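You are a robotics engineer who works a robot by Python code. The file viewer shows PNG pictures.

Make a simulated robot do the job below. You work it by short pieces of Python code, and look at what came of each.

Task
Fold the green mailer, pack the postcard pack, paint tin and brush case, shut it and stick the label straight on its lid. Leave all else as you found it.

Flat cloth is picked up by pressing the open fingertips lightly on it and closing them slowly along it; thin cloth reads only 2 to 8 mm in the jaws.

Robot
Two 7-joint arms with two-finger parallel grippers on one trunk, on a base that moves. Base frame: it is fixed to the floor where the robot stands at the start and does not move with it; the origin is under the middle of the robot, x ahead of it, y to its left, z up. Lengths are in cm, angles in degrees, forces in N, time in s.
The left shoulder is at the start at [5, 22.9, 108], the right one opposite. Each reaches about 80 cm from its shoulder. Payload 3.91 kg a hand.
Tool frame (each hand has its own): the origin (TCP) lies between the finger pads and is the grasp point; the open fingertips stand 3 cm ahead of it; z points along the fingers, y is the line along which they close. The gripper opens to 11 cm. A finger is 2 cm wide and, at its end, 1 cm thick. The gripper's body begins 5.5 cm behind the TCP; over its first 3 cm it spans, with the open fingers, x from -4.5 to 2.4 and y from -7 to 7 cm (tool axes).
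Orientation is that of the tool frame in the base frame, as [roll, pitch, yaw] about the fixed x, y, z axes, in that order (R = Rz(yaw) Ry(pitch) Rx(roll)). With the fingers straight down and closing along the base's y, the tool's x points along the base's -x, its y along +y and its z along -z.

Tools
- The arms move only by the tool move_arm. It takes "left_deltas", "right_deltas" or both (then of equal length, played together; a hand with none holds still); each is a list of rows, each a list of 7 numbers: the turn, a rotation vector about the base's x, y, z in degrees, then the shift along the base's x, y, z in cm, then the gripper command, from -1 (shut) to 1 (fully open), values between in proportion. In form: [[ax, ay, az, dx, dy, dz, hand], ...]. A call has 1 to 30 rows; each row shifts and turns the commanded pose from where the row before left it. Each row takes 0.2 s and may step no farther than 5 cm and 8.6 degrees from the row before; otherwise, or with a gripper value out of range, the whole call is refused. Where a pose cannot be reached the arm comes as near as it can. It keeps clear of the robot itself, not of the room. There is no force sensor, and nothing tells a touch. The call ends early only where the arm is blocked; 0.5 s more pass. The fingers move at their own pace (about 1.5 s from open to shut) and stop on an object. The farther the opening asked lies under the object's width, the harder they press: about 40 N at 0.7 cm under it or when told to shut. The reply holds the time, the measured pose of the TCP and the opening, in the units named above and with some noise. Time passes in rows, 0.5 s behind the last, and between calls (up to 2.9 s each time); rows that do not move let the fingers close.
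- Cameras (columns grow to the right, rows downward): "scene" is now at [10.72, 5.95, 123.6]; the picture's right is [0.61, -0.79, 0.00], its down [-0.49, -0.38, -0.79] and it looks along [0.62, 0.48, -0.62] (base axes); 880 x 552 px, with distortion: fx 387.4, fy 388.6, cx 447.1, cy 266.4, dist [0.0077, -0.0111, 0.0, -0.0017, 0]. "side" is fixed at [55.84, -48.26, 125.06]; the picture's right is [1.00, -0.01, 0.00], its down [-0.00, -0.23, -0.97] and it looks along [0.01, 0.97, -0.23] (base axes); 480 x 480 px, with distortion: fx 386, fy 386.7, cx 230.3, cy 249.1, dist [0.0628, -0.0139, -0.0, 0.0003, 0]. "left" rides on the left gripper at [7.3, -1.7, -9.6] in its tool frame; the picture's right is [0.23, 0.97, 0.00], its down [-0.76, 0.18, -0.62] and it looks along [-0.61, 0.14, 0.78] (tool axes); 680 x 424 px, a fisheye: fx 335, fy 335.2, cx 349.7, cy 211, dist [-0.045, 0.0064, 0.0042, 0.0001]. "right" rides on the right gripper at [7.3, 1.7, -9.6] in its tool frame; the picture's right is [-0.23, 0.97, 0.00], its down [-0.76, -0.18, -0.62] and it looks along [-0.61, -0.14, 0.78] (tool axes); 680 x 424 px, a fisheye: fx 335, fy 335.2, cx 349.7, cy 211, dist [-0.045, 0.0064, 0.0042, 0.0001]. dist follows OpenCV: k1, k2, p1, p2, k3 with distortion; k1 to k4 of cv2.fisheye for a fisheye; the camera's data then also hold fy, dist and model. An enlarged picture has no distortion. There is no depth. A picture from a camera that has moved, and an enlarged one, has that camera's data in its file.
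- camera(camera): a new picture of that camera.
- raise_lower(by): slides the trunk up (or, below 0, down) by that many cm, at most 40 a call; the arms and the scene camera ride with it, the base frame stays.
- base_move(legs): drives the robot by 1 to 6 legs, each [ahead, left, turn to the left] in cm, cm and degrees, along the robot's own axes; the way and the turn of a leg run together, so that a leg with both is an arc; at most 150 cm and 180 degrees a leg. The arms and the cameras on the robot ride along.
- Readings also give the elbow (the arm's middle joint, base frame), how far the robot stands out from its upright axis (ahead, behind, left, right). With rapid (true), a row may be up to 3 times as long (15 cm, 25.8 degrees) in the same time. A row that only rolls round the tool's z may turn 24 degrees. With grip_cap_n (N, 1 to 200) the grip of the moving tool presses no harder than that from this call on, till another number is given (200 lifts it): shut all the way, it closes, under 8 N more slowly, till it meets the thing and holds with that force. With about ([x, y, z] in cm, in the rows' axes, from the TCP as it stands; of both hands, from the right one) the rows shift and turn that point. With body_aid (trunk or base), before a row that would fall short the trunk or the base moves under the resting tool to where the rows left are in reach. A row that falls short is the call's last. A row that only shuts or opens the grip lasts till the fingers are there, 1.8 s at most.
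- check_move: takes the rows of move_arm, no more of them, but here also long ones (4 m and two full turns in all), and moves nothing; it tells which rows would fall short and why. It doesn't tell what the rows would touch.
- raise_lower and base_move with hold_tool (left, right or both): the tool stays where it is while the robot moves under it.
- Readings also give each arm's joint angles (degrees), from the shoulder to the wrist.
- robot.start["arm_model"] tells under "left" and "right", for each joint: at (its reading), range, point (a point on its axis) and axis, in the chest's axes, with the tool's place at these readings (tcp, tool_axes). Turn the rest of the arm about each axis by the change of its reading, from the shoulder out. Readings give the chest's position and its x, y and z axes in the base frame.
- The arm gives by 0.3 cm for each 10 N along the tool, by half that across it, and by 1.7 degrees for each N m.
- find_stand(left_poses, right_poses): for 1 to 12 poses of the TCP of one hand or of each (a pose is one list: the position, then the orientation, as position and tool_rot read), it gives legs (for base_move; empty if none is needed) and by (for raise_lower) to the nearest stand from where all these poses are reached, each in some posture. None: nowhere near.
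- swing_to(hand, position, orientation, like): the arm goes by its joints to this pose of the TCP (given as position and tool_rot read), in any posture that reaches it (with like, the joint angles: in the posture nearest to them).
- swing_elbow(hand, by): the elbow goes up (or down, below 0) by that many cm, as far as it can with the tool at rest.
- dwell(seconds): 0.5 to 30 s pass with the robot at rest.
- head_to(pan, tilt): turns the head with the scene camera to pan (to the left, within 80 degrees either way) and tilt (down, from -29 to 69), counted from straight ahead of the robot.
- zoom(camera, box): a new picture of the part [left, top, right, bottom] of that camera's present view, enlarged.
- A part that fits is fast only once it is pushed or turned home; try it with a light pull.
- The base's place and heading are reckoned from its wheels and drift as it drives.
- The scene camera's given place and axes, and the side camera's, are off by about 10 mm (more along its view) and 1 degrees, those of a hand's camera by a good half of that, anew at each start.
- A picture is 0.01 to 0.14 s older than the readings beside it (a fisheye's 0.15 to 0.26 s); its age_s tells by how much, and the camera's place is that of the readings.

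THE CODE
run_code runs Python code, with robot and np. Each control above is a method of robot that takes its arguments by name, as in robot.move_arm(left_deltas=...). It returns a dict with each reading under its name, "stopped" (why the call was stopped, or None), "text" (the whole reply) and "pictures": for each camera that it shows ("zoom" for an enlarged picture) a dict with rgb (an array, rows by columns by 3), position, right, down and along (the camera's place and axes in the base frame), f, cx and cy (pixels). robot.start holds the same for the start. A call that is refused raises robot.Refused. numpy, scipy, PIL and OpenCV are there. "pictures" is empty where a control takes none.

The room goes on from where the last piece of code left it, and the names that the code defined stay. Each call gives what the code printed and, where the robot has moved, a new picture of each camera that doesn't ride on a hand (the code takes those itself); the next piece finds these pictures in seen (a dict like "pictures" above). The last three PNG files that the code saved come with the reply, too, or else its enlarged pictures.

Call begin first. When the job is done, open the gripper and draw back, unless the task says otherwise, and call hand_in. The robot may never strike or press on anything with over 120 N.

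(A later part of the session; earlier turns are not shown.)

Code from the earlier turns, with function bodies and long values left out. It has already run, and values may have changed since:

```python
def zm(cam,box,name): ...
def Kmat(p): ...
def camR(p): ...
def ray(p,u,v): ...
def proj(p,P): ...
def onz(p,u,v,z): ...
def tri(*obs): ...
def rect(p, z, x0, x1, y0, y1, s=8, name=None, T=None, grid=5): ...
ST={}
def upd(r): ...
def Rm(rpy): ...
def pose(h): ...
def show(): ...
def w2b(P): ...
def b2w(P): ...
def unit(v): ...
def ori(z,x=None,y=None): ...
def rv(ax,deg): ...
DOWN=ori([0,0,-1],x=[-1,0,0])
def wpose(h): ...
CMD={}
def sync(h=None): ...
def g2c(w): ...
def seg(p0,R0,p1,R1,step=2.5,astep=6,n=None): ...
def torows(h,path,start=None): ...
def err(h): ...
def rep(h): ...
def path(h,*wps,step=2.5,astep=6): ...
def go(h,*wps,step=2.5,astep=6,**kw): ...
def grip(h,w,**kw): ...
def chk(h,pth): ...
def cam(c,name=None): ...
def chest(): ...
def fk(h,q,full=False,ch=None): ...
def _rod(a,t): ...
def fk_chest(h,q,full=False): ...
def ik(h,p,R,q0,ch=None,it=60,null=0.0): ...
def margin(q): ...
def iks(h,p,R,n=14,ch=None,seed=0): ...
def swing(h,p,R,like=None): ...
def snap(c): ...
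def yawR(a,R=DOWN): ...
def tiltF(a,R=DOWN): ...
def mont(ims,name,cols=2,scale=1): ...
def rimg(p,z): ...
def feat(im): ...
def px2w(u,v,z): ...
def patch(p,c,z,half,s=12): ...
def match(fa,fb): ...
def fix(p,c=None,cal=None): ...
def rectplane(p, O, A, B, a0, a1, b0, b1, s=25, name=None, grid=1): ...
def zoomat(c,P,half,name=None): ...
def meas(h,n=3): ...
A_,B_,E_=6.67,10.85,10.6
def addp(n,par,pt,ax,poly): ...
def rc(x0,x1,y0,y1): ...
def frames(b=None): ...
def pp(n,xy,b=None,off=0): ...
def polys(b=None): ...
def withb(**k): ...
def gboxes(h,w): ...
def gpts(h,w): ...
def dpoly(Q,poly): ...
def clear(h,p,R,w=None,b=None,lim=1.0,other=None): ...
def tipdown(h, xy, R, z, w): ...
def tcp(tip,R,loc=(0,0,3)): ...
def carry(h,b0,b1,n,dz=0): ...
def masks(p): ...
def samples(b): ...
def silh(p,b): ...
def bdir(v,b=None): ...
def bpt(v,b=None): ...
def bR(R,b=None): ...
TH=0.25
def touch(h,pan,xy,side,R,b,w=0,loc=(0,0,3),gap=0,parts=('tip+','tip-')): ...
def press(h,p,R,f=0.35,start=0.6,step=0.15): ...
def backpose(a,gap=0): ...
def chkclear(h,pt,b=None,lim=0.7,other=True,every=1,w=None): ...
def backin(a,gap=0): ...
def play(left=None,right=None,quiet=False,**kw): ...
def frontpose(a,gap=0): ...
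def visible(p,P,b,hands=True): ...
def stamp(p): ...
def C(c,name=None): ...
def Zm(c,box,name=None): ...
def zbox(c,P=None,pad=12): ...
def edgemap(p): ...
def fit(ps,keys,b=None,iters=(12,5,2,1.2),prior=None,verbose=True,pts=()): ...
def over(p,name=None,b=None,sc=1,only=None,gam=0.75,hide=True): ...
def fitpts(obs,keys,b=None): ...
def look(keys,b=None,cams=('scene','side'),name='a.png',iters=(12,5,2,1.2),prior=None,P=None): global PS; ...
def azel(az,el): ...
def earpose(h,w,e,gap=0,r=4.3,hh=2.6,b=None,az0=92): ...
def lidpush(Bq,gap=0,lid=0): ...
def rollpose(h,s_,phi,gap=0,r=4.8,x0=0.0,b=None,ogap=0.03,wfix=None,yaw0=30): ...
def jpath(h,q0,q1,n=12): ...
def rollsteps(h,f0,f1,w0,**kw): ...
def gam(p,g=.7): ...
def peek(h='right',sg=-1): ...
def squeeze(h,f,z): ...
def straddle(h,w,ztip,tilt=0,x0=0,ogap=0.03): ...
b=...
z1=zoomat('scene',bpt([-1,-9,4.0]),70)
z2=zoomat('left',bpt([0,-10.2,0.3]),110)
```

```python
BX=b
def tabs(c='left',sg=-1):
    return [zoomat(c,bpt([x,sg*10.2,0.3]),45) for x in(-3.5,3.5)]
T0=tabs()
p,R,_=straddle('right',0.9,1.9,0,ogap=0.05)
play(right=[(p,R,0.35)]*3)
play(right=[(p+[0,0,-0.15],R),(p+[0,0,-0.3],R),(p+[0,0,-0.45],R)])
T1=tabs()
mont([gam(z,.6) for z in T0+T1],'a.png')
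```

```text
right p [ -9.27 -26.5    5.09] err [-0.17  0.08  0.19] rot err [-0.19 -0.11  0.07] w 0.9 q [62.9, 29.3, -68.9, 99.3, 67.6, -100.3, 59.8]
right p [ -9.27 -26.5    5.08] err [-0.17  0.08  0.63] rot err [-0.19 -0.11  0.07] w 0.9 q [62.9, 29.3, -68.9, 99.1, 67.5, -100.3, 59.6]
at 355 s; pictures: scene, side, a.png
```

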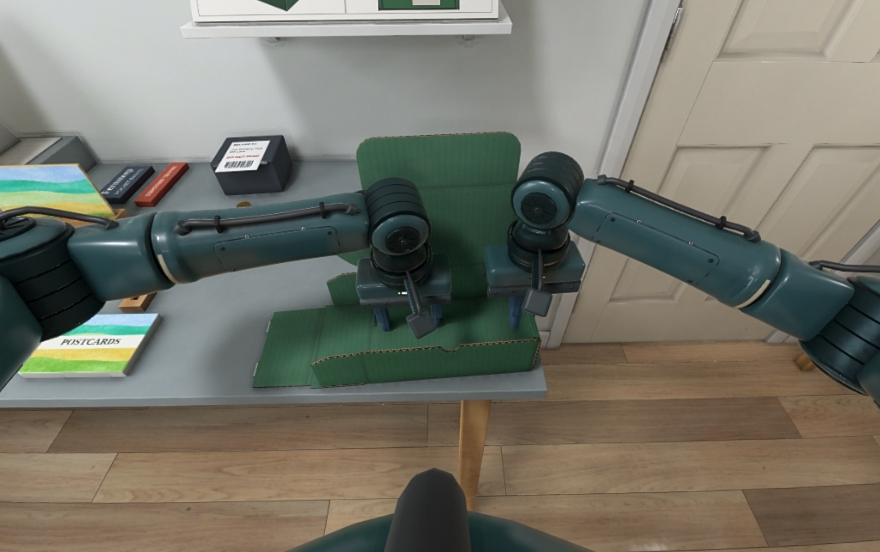

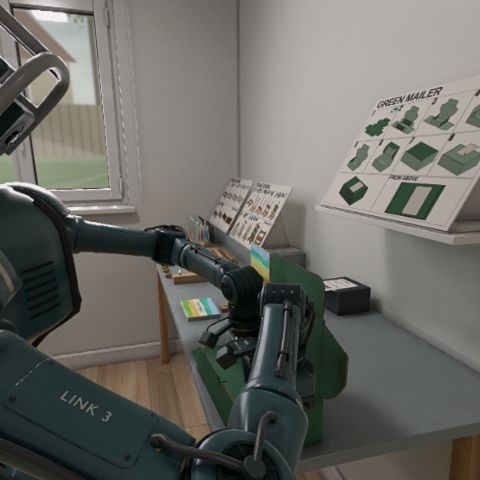

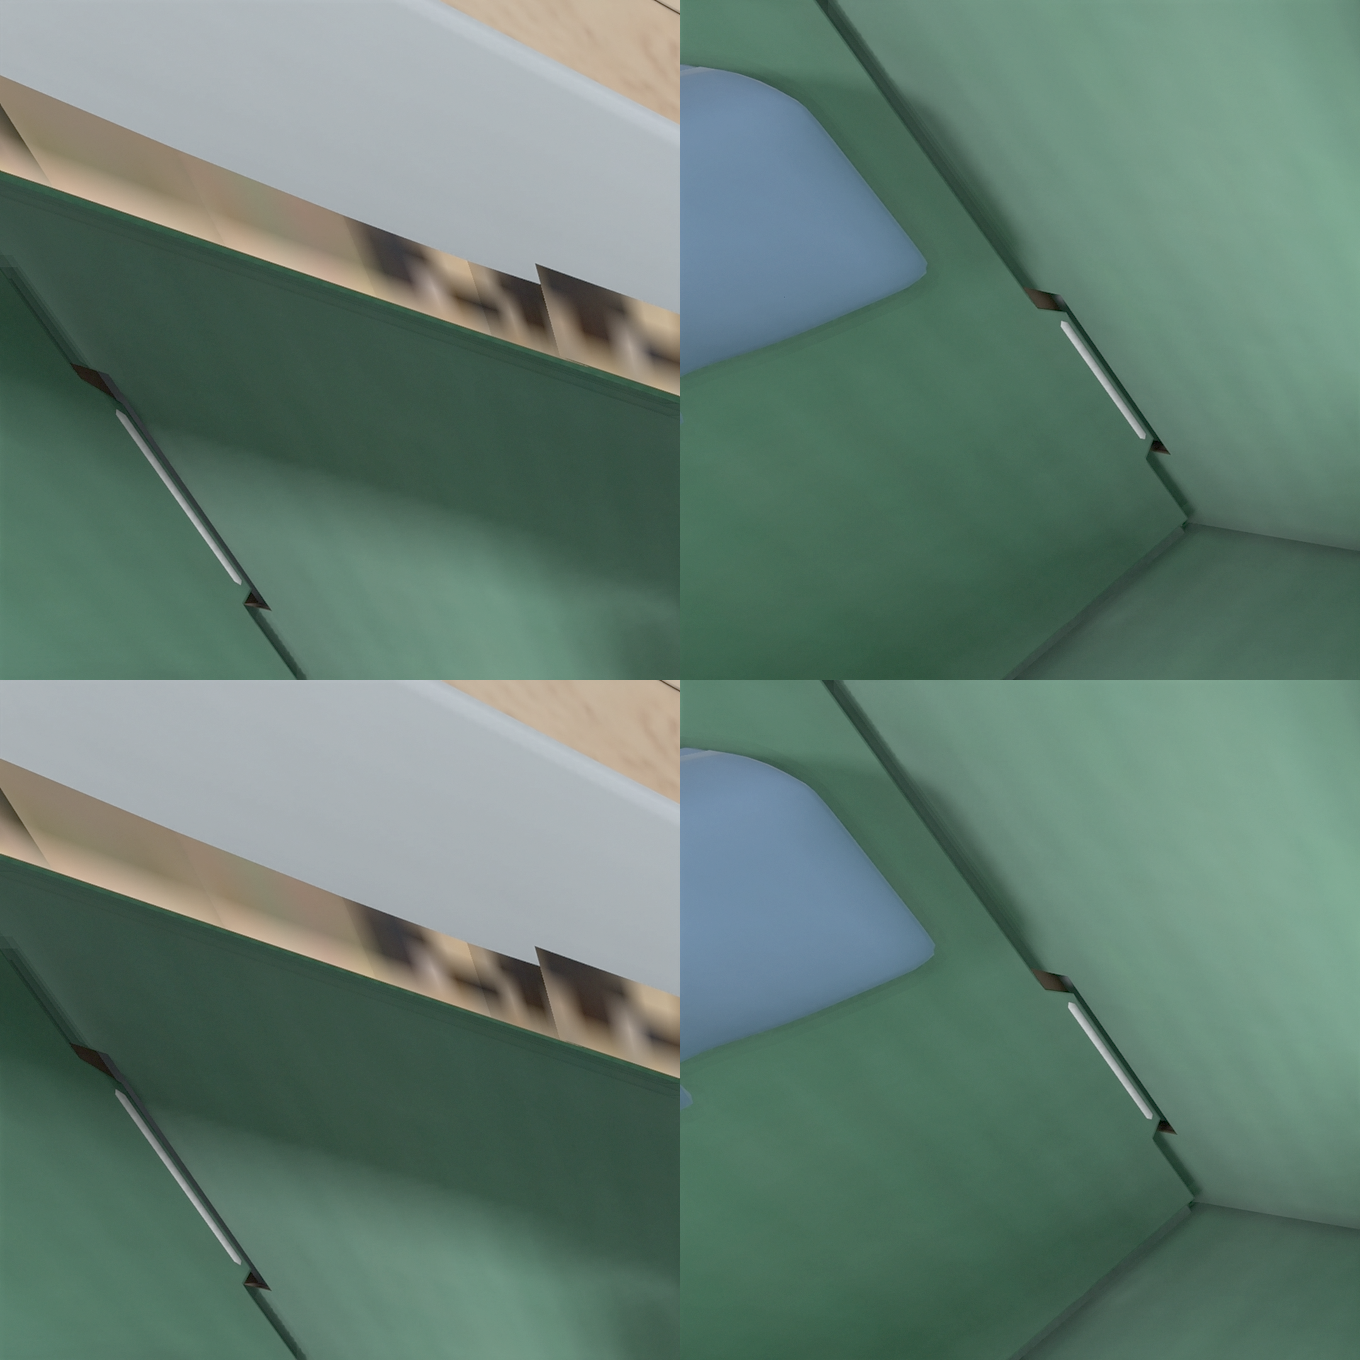

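```python
play(right=[(p+[0,0,-0.45],R,0.35)]*3,grip_cap_n=9)
T0=tabs()
play(right=[(p+[0,0,-0.6],R),(p+[0,0,-0.8],R),(p+[0,0,-1.0],R)])
T1=tabs()
mont([gam(z,.6) for z in T0+T1],'a.png')
```

```text
right p [ -9.17 -26.55   5.01] err [-0.08  0.04  0.56] rot err [-0.38 -0.32  0.17] w 0.94 q [62.8, 29.3, -69.0, 99.2, 67.2, -100.2, 59.7]
right p [ -9.2  -26.6    4.56] err [-0.1  -0.01  0.66] rot err [-0.27 -0.52  0.17] w 0.95 q [62.4, 29.3, -69.1, 99.1, 66.7, -99.6, 59.5]
at 357 s; pictures: scene, side, a.png
```

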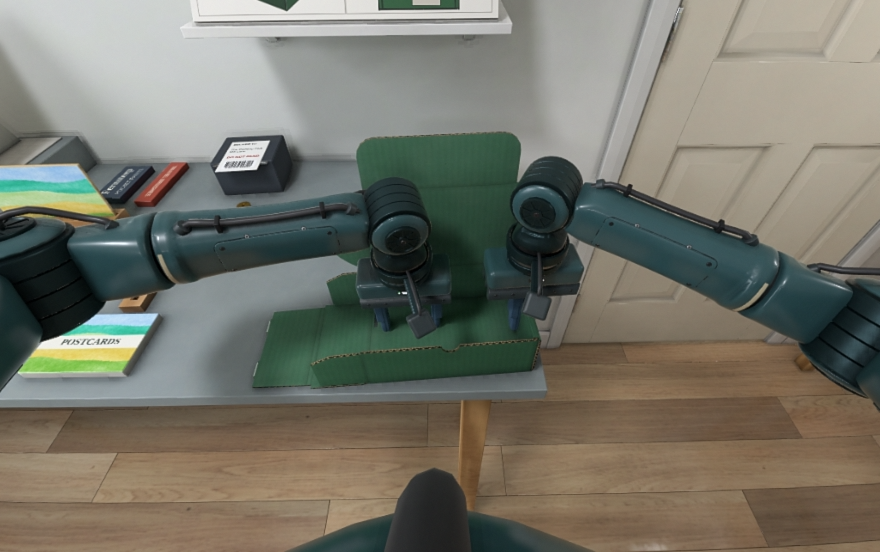

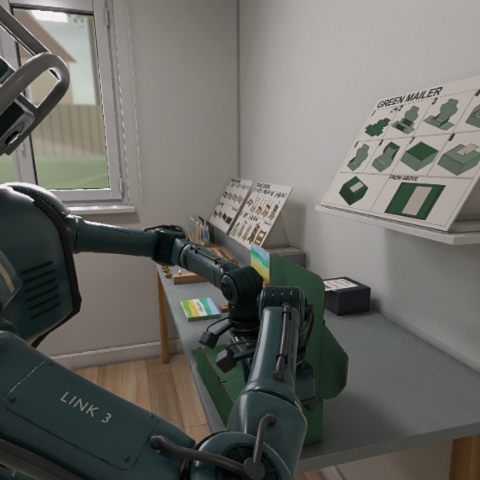

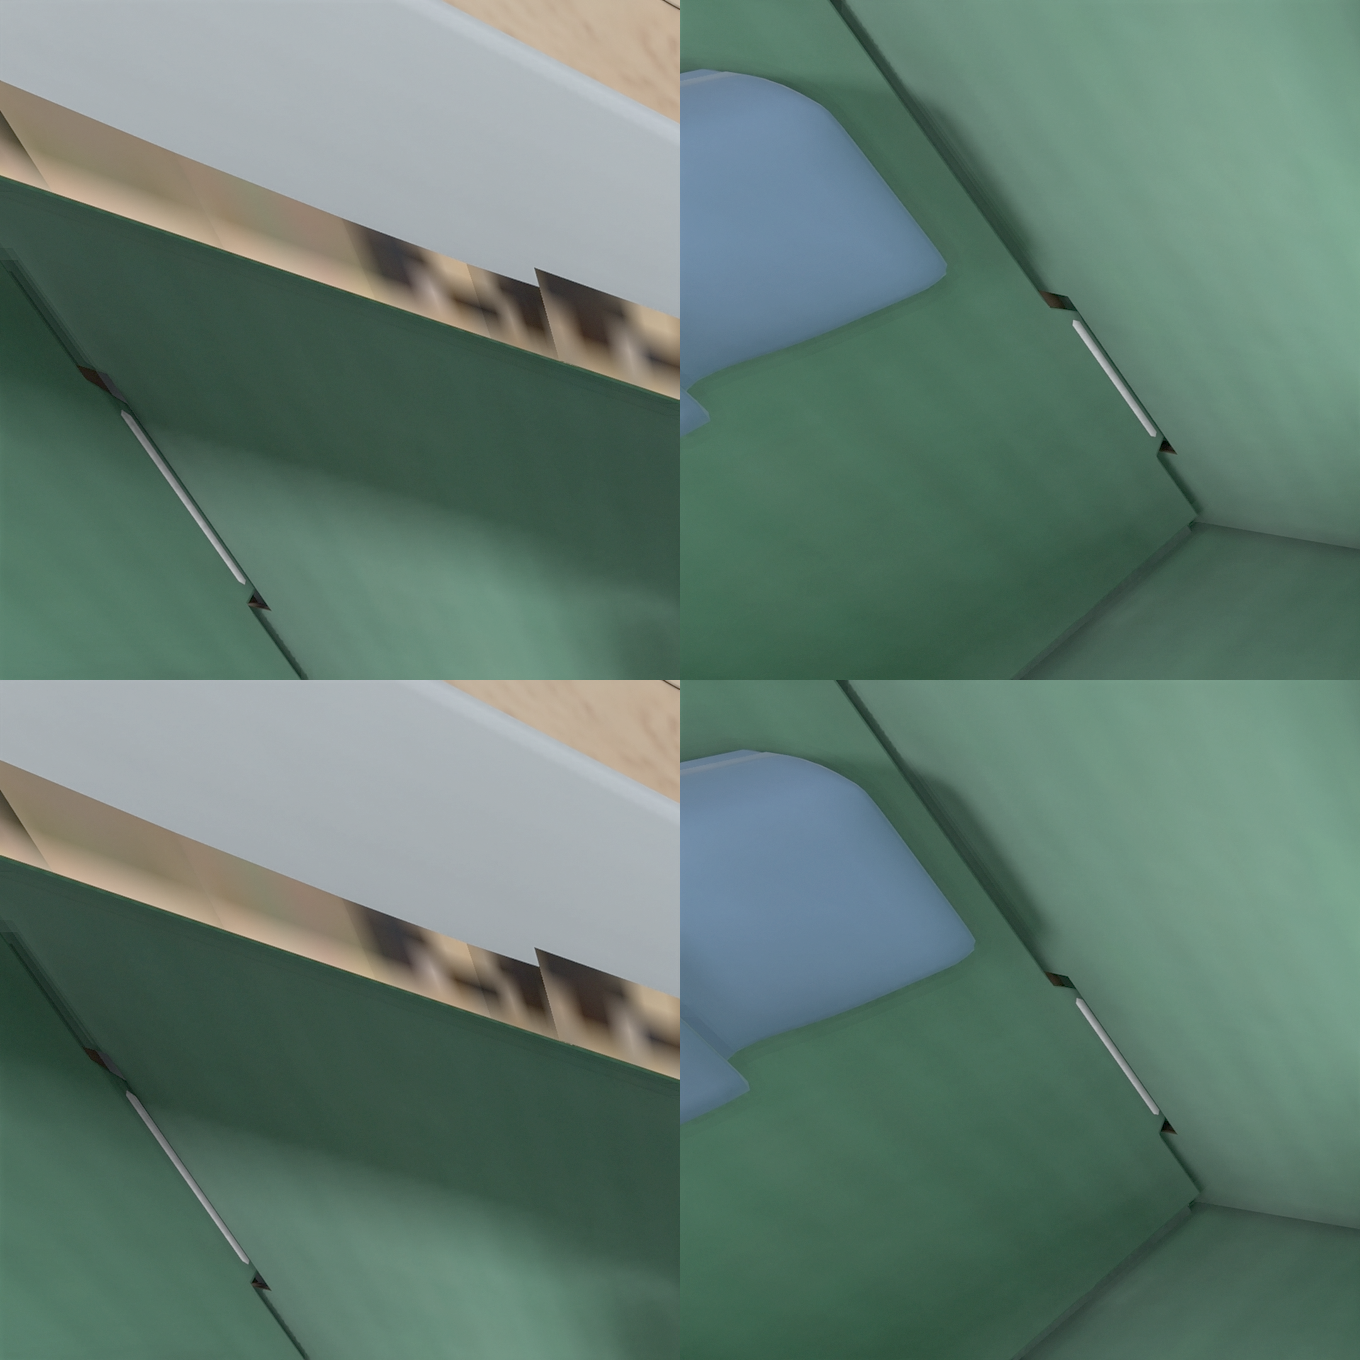

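```python
play(right=[(p+[0,0,-0.6],R,0.35),(p+[0,0,-0.6],R,1.7),(p+[0,0,-0.6],R,1.7)])
T0=tabs()
play(right=[(p+[0,0,-0.6],R,2.6)]*2)
T1=tabs()
mont([gam(z,.6) for z in T0+T1],'b.png')
b=look(['x','y','yaw','B','F','sR','pR','iR'],dict(b,pR=92,iR=87),cams=('scene','left','right'),prior={'pR':10,'iR':20})
```

```text
right p [ -9.19 -26.41   4.44] err [-0.09  0.18  0.14] rot err [ 0.21 -0.09  0.27] w 1.75 q [62.1, 29.3, -69.1, 99.1, 67.0, -99.4, 59.5]
right p [ -9.2  -26.41   4.46] err [-0.1   0.18  0.16] rot err [ 0.01 -0.1   0.07] w 2.62 q [62.1, 29.3, -69.1, 99.1, 67.0, -99.4, 59.6]
{'x': -9.73, 'y': -16.03, 'yaw': 3.51, 'B': 88.42, 'F': 91.45, 'sR': 89.02, 'pR': 70.64, 'iR': 107.16} med 0.81 n 314
at 359 s; pictures: scene, side, b.png, a.png
```

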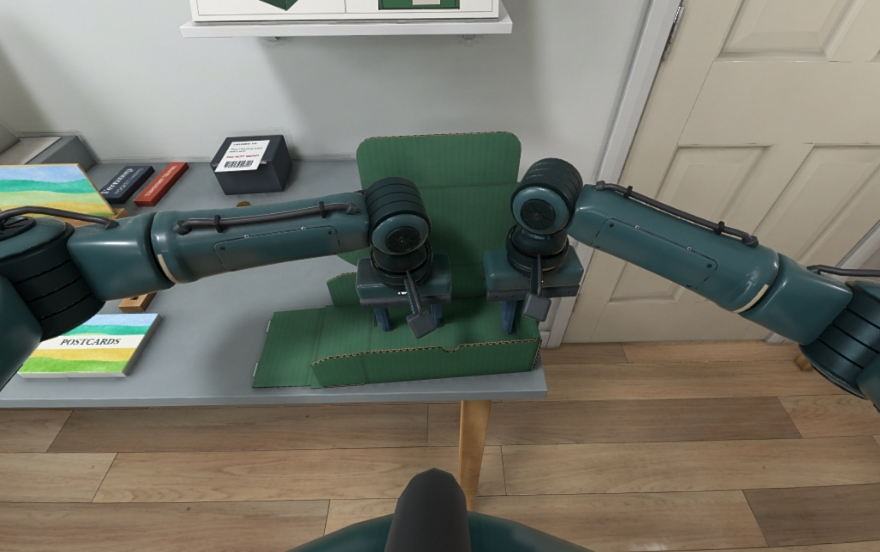

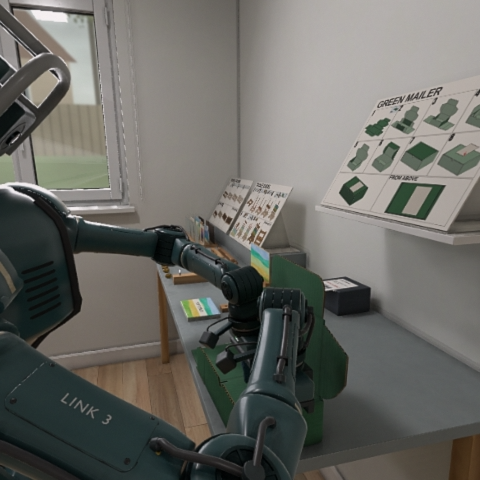

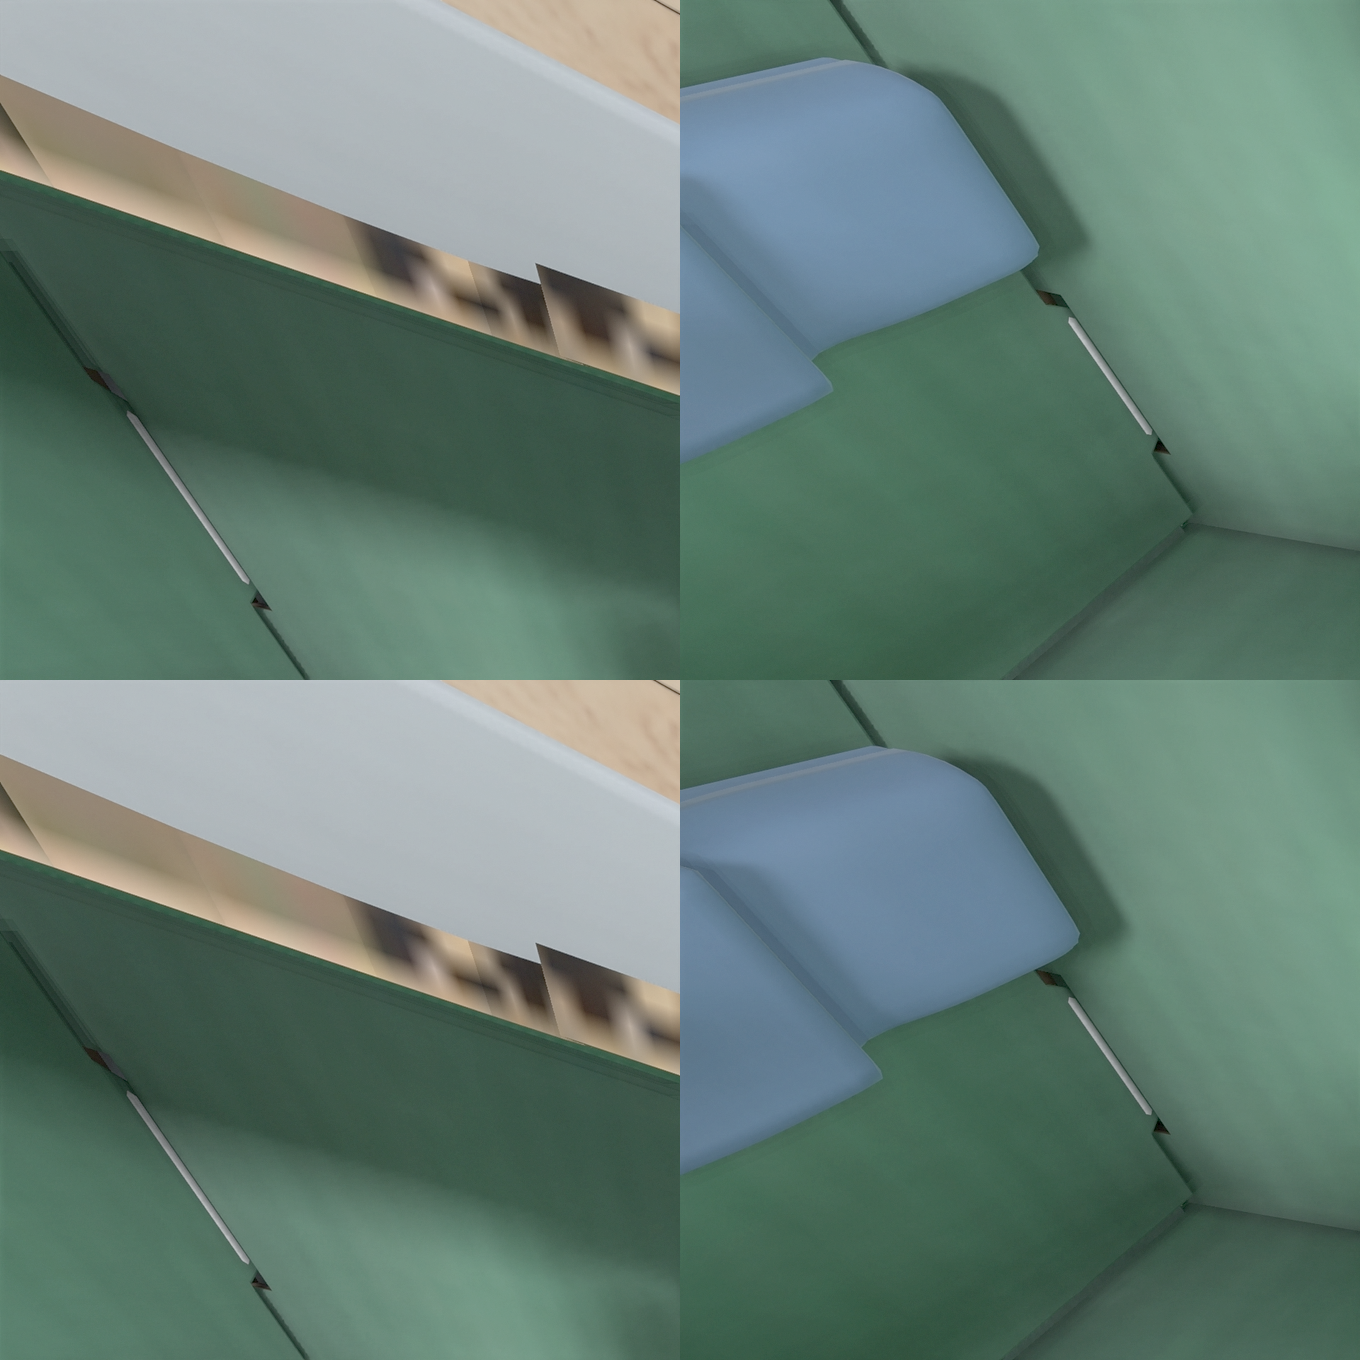

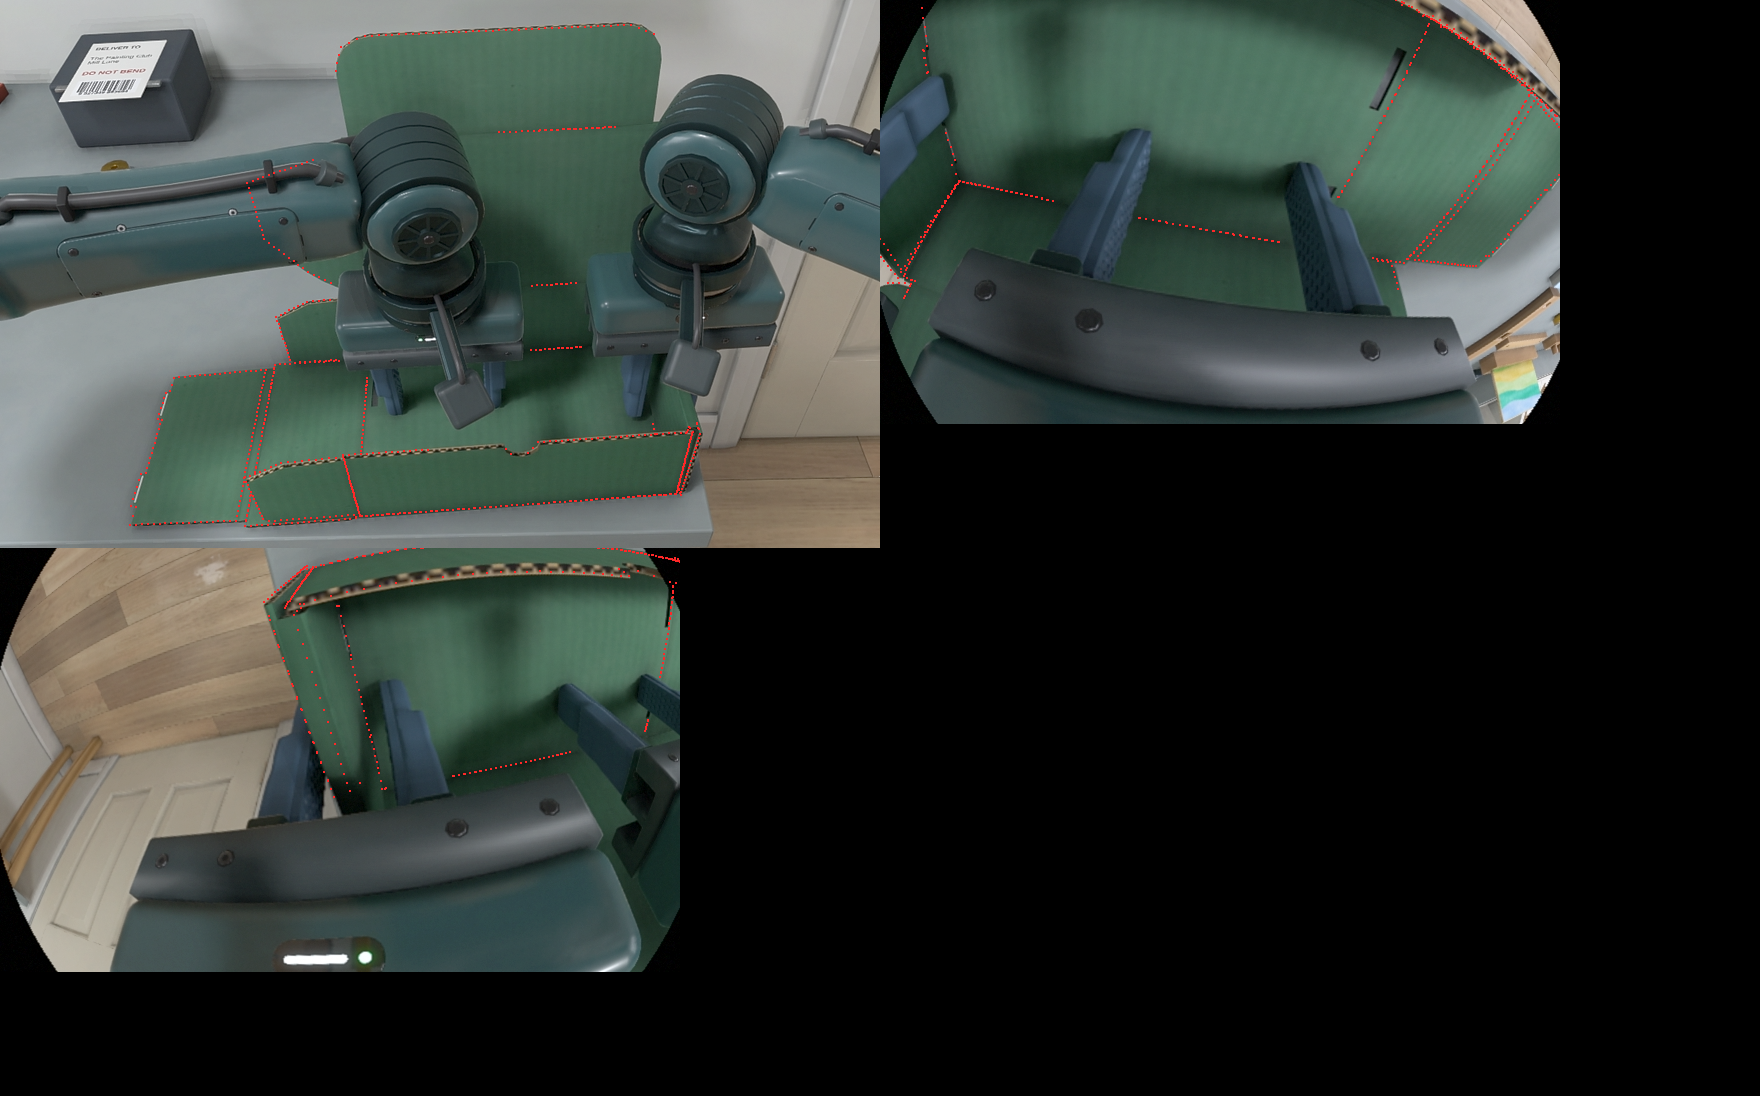

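```python
BX=dict(b,sR=90,pR=92,iR=88)
go('right',(p+[0,0,7.5],R),step=2)
pp_=bpt([0,-9.4,7.4+3])
go('right',(pp_+[0,0,1.2],R,0),step=1); grip('right',0,grip_cap_n=30)
T0=tabs()
for dz in (0.4,0.2,0,-0.2,-0.4,-0.6):
    go('right',(pp_+[0,0,dz],R),quiet=True); e=err('right')[0]; print(dz,wpose('right')[0][2]-3,e)
    if e[2]>0.5: break
T1=tabs()
go('right',(pp_+[0,0,1.5],R),step=1)
T2=tabs()
mont([gam(z,.6)[170:620] for z in T0+T1+T2],'b.png')
```

```text
right p [ -9.16 -26.48  12.4 ] err [-0.06  0.1   0.  ] rot err [ 0.01 -0.1   0.07] w 2.62 q [77.1, 30.9, -73.4, 101.0, 80.8, -101.5, 63.8]
right p [ -9.18 -25.33  11.7 ] err [-0.02  0.08  0.1 ] rot err [0.19 0.11 0.17] w 1.43 q [76.5, 29.1, -74.1, 100.0, 80.0, -101.0, 64.4]
right p [ -9.22 -25.34  11.71] err [-0.07  0.08  0.11] rot err [0.2  0.01 0.17] w 0.0 q [76.5, 29.1, -74.0, 100.2, 79.9, -101.0, 64.6]
0.4 7.8700000000000045 [0.02 0.03 0.07]
0.2 7.650000000000006 [-0.08  0.1   0.05]
0 7.450000000000003 [-0.12  0.1   0.05]
-0.2 7.400000000000006 [-0.16  0.05  0.2 ]
-0.4 7.340000000000003 [-0.01  0.05  0.34]
-0.6 7.310000000000002 [-0.02  0.    0.51]
right p [ -9.19 -25.56  11.95] err [-0.03 -0.15  0.05] rot err [0.09 0.11 0.27] w 0.0 q [76.4, 29.2, -73.5, 100.3, 80.1, -101.5, 64.5]
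at 366 s; pictures: scene, side, b.png
```

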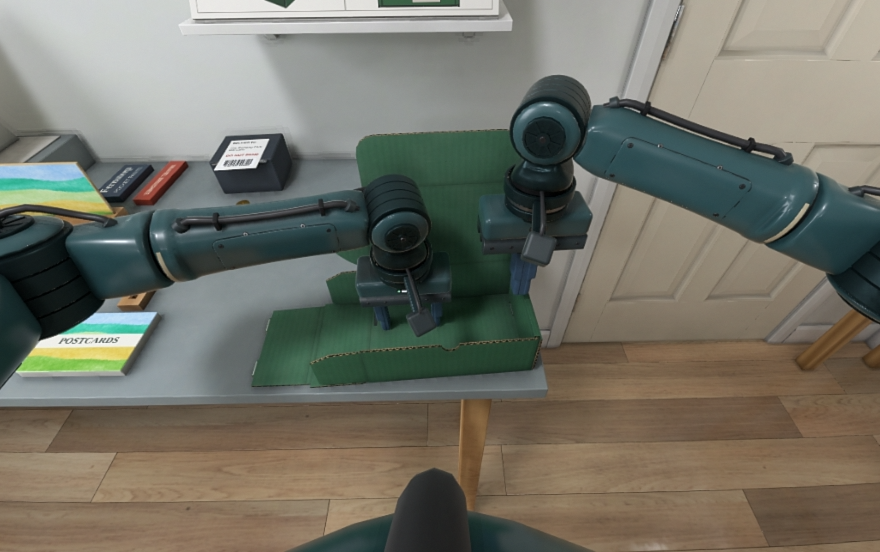

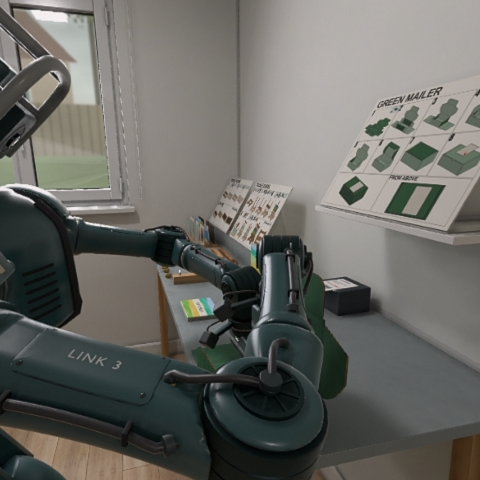

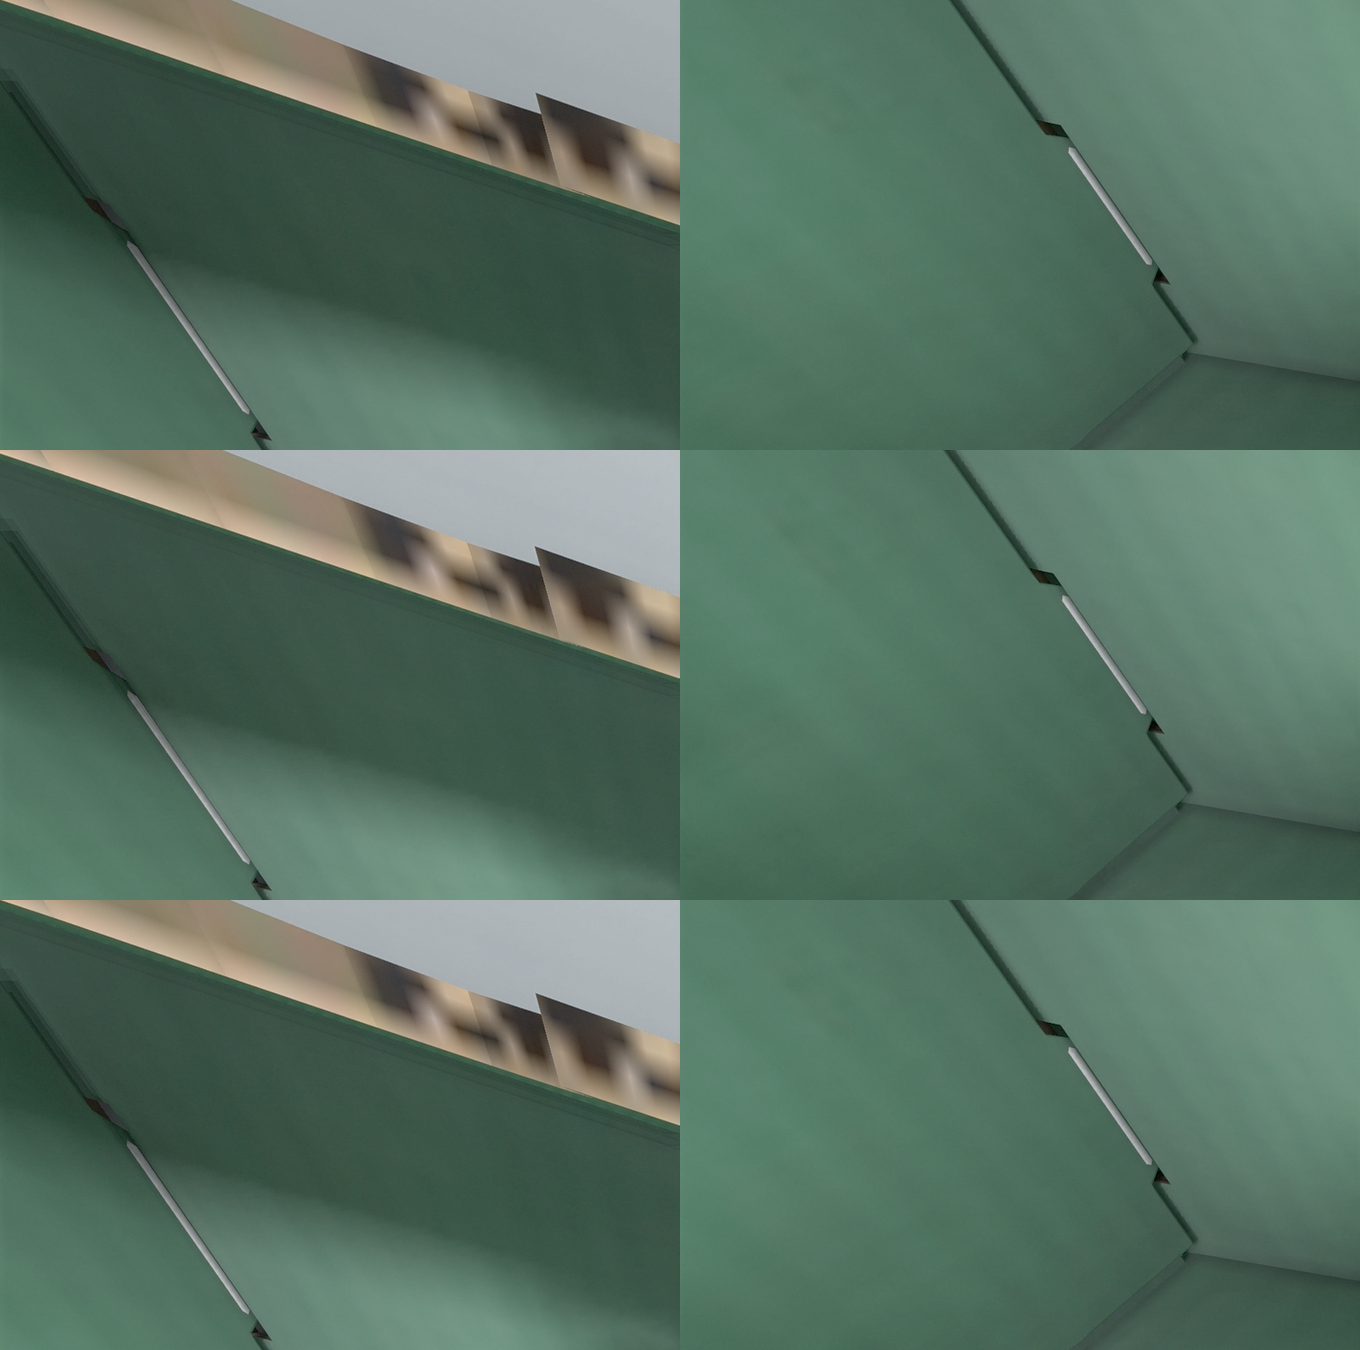

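```python
p,R=CMD['left']
pt=path('left',(p+[0,0,2],),(p+[-1.5,0,10],),([-14,6,16],),step=2.5)
chkclear('left',pt); play(left=pt)
RHr=bR(tiltF(7)); ph=tipdown('right',bpt([1.0,-3.5,0])[:2],RHr,TH,7)
pt=path('right',(ph+[0,0,9],RHr,7),(ph+[0,0,1.5],),step=2)
chkclear('right',pt); play(right=pt)
press('right',ph,RHr,f=0.55)
BX=look(['x','y','yaw','B','F'],cams=('scene','right'),name=None)
p0,R0=earpose('left','F',0,gap=1.0)
for o in iks('left',p0,R0)[:5]: print('  ',round(o[0]),o[1].round(),o[2].round())
pt=path('left',(p0+[-1,5,7],R0,0),(p0+[-1.5,1,1],),(p0,),step=2.5,astep=8)
chkclear('left',pt); print(len(pt))
```

```text
clear: {} | every row is in reach
left p [-13.97   6.01  16.09] err [0.03 0.01 0.09] rot err [ 0.   -0.   -0.33] w 6.01 q [85.3, 56.7, -76.7, 122.1, 86.1, -96.6, 68.1]
clear: {} | every row is in reach
right p [ -7.98 -19.49   4.88] err [-0.08 -0.07  0.03] rot err [-0.22  0.29  0.06] w 6.94 q [70.9, 20.1, -79.6, 95.2, 66.1, -92.8, 68.5]
pressed at -0.45 give 0.55
right p [ -7.93 -19.42   3.45] err [-0.03  0.    0.55] rot err [-0.01  0.2  -0.01] w 6.95 q [70.1, 20.1, -81.3, 94.3, 65.3, -90.5, 68.3]
{'x': -9.71, 'y': -16.1, 'yaw': 3.89, 'B': 88.45, 'F': 91.48} med 0.66 n 344
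   6 [  31.   81.  -77.  138.  -11.  -14. -114.] [-45.  37.  25.]
   6 [-25.  10.  11. 138.  61. -71. 132.] [-60.  13.   3.]
   6 [  66.   80. -114.  138.  150.   16.   88.] [-42.  37.  27.]
   6 [ -27.   29.    3.  138. -117.   54.  -37.] [-59.  23.   6.]
clear: {} | every row is in reach
21
at 375 s; pictures: scene, side, 617_zoom.png
```

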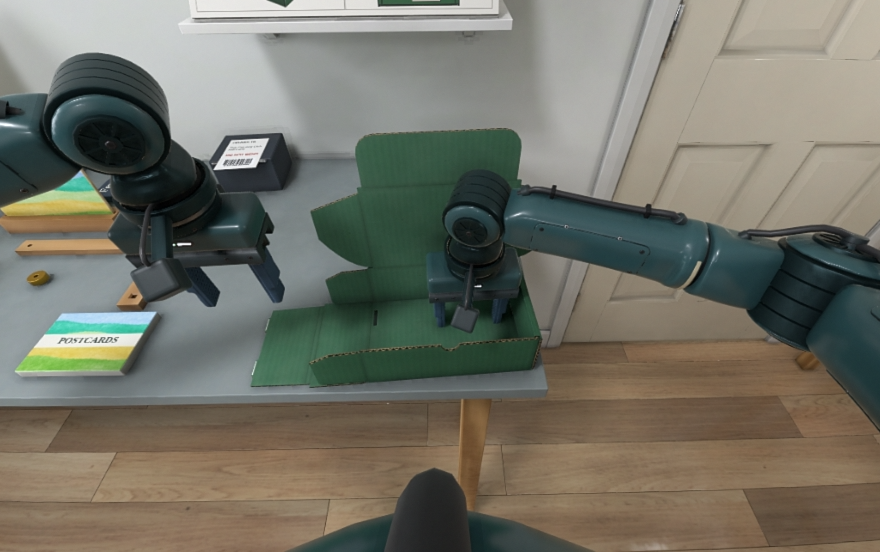

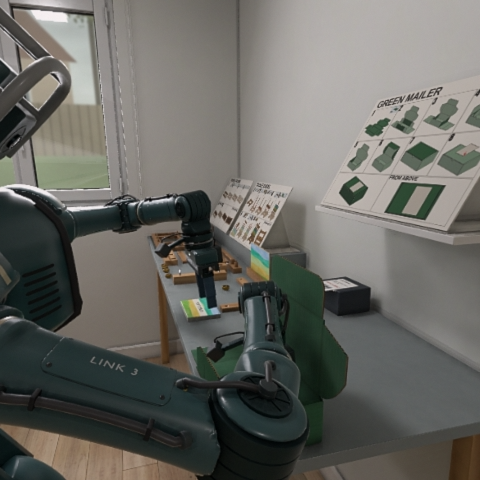

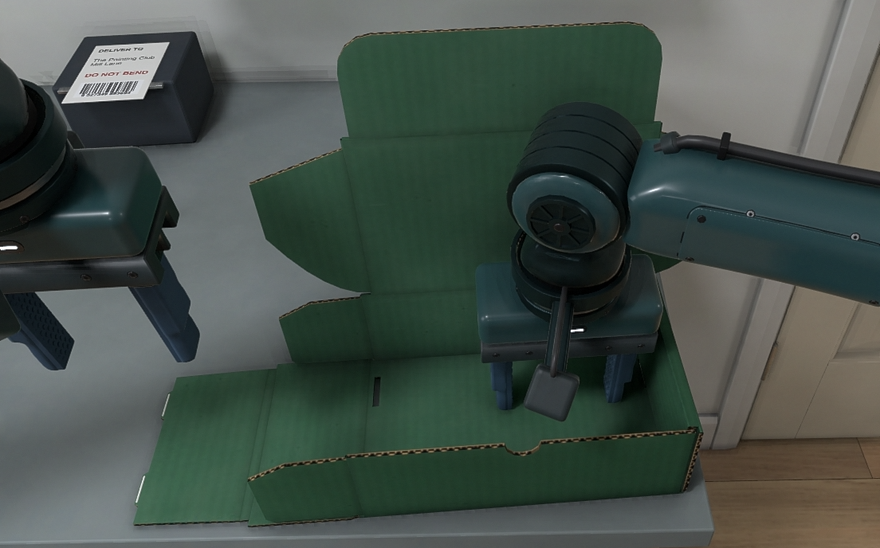

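```python
def earpose(h,w,e,gap=0,r=4.3,hh=2.6,b=None,az0=92,azf=55):
    sg=-1 if h=='right' else 1; n='e'+w+('R' if sg<0 else 'L'); sx=-1 if w=='F' else 1
    b=dict(b or BX); b[n]=e
    az=np.interp(e,[0,60,135],[azf,72,95] if w=='F' else [az0,87,72]); el=-28 if w=='F' else -24
    z=azel(az,el)*[1,-sg,1]; R=bR(ori(z,x=[0,0,1]))
    return touch(h,n,(sx*(A_+hh),sg*(E_+r)),-1,R,b,gap=gap),R
p0,R0=earpose('left','F',0,gap=1.0,azf=68)
pt=path('left',(p0+[-1,5,7],R0,0),(p0+[-1,1,1],),(p0,),step=2.5,astep=8)
chkclear('left',pt); play(left=pt,grip_cap_n=30)
pt2=[earpose('left','F',e,azf=68) for e in np.arange(0,131,5)]
chkclear('left',pt2[-1:],withb(eFL=130)); t=chk('left',pt2); print(t)
if t.startswith('every'):
    play(left=pt2)
    b=look(['x','y','yaw','F','eFL'],withb(eFL=130),cams=('scene','side','right'))
```

```text
clear: {} | every row is in reach
left p [-20.59   0.55   4.11] err [ 0.07  0.   -0.08] rot err [ 0.1  -0.21 -0.05] w 0.01 q [51.5, 80.6, -92.3, 130.8, 114.8, -6.0, 119.0]
clear: {('tip+', 'eFL'): (-0.0, 0), ('tip-', 'eFL'): (0.6, 0)} | every row is in reach
every row is in reach
left p [-12.82  -4.83   4.21] err [0.09 0.14 0.18] rot err [0.3  0.14 0.01] w 0.01 q [56.6, 57.6, -81.0, 104.4, 130.6, -40.6, 101.8]
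{'x': -9.68, 'y': -16.1, 'yaw': 3.66, 'F': 91.9, 'eFL': 124.61} med 0.69 n 416
at 386 s; pictures: scene, side, a.png
```

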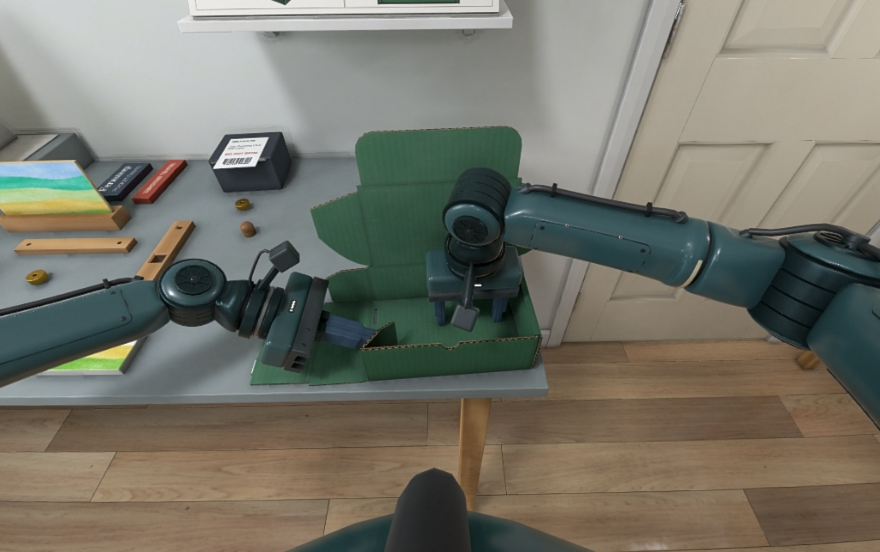

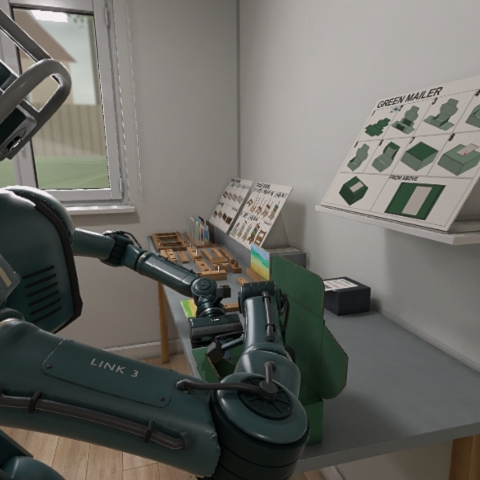

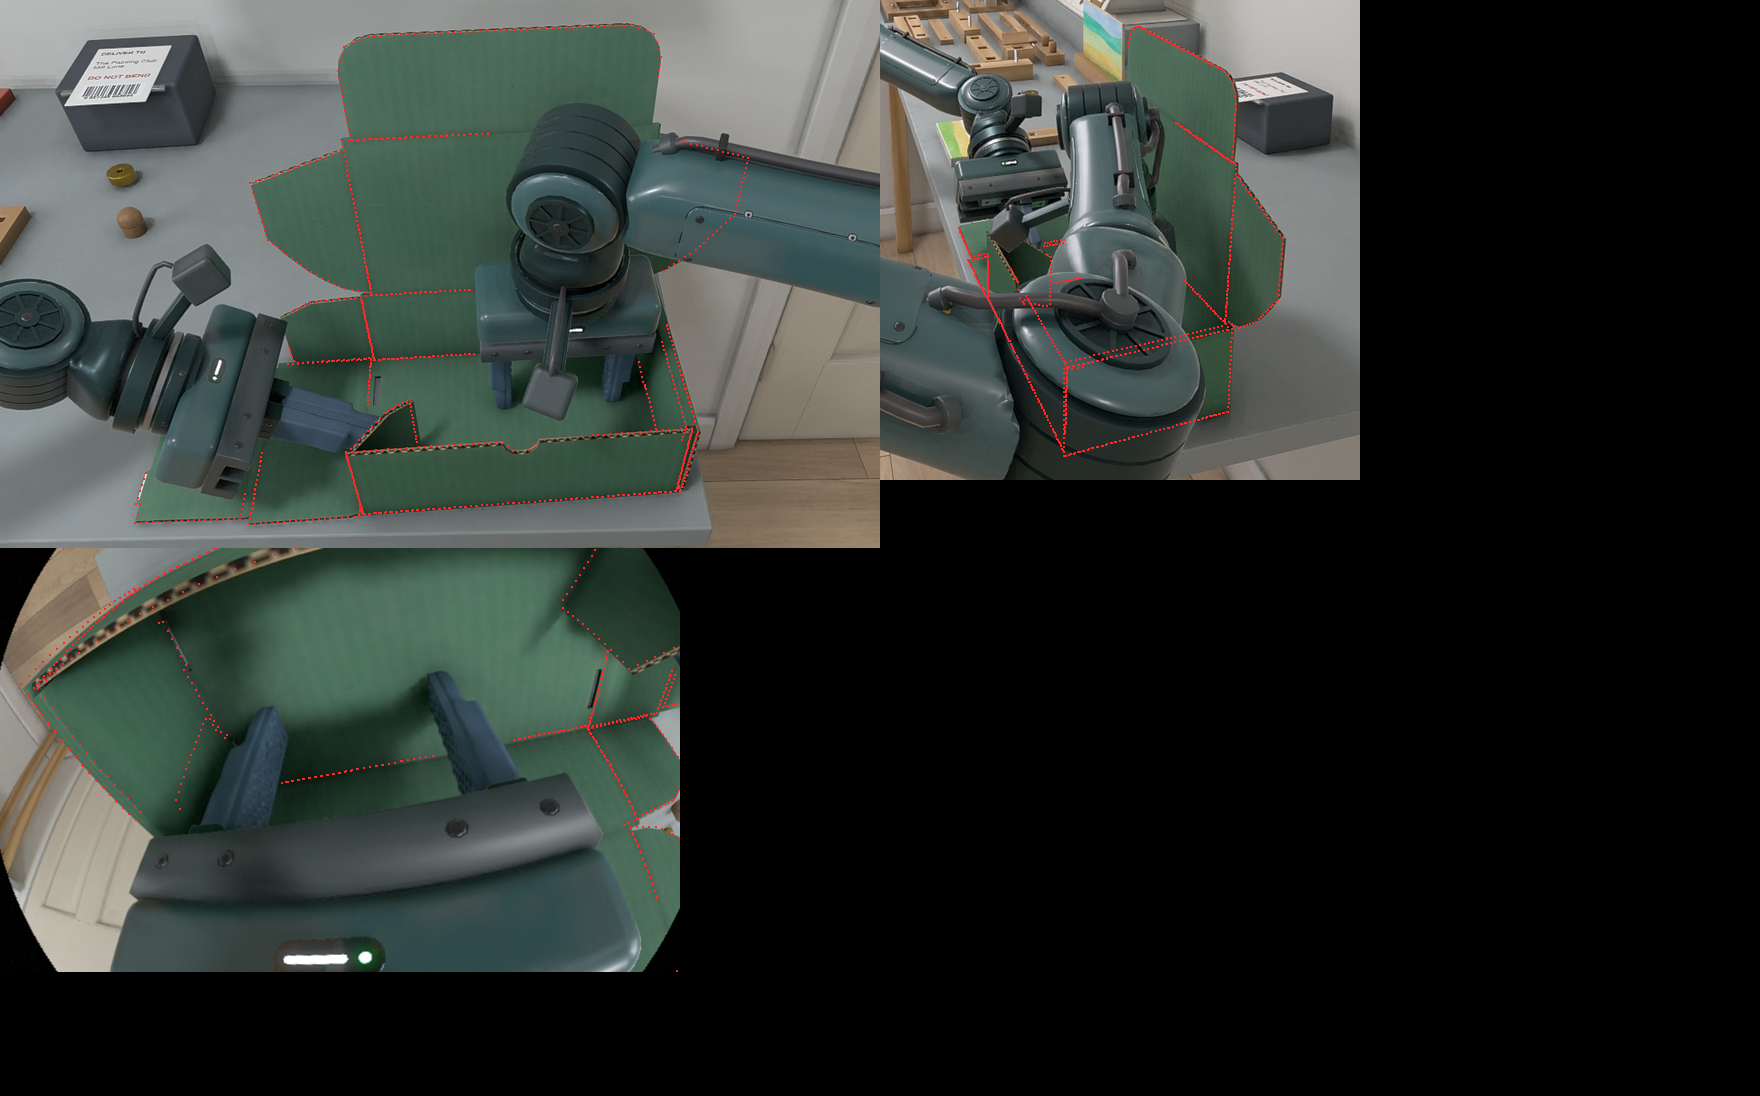

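```python
BX=b
play(left=[earpose('left','F',e) for e in (133,136,138)])
b=look(['x','y','yaw','F','eFL'],withb(eFL=132),cams=('scene','right'),name=None)
play(left=[earpose('left','F',e) for e in np.arange(130,64,-6)])
BX=look(['x','y','yaw','F','eFL','B'],withb(eFL=89),cams=('scene','right'))
```

```text
left p [-12.78  -5.34   4.07] err [0.2  0.12 0.06] rot err [ 0.3   0.04 -0.15] w 0.01 q [56.9, 56.3, -80.9, 103.3, 130.6, -42.3, 101.1]
{'x': -9.68, 'y': -16.11, 'yaw': 3.77, 'F': 90.69, 'eFL': 132.72} med 0.66 n 304
left p [-14.04  -0.92   4.23] err [0.07 0.17 0.22] rot err [-0.05 -0.17  0.07] w 0.01 q [52.9, 69.5, -83.2, 116.5, 125.5, -20.9, 111.3]
{'x': -9.72, 'y': -16.16, 'yaw': 3.83, 'F': 92.11, 'eFL': 89.98, 'B': 88.4} med 0.5 n 318
at 390 s; pictures: scene, side, a.png
```

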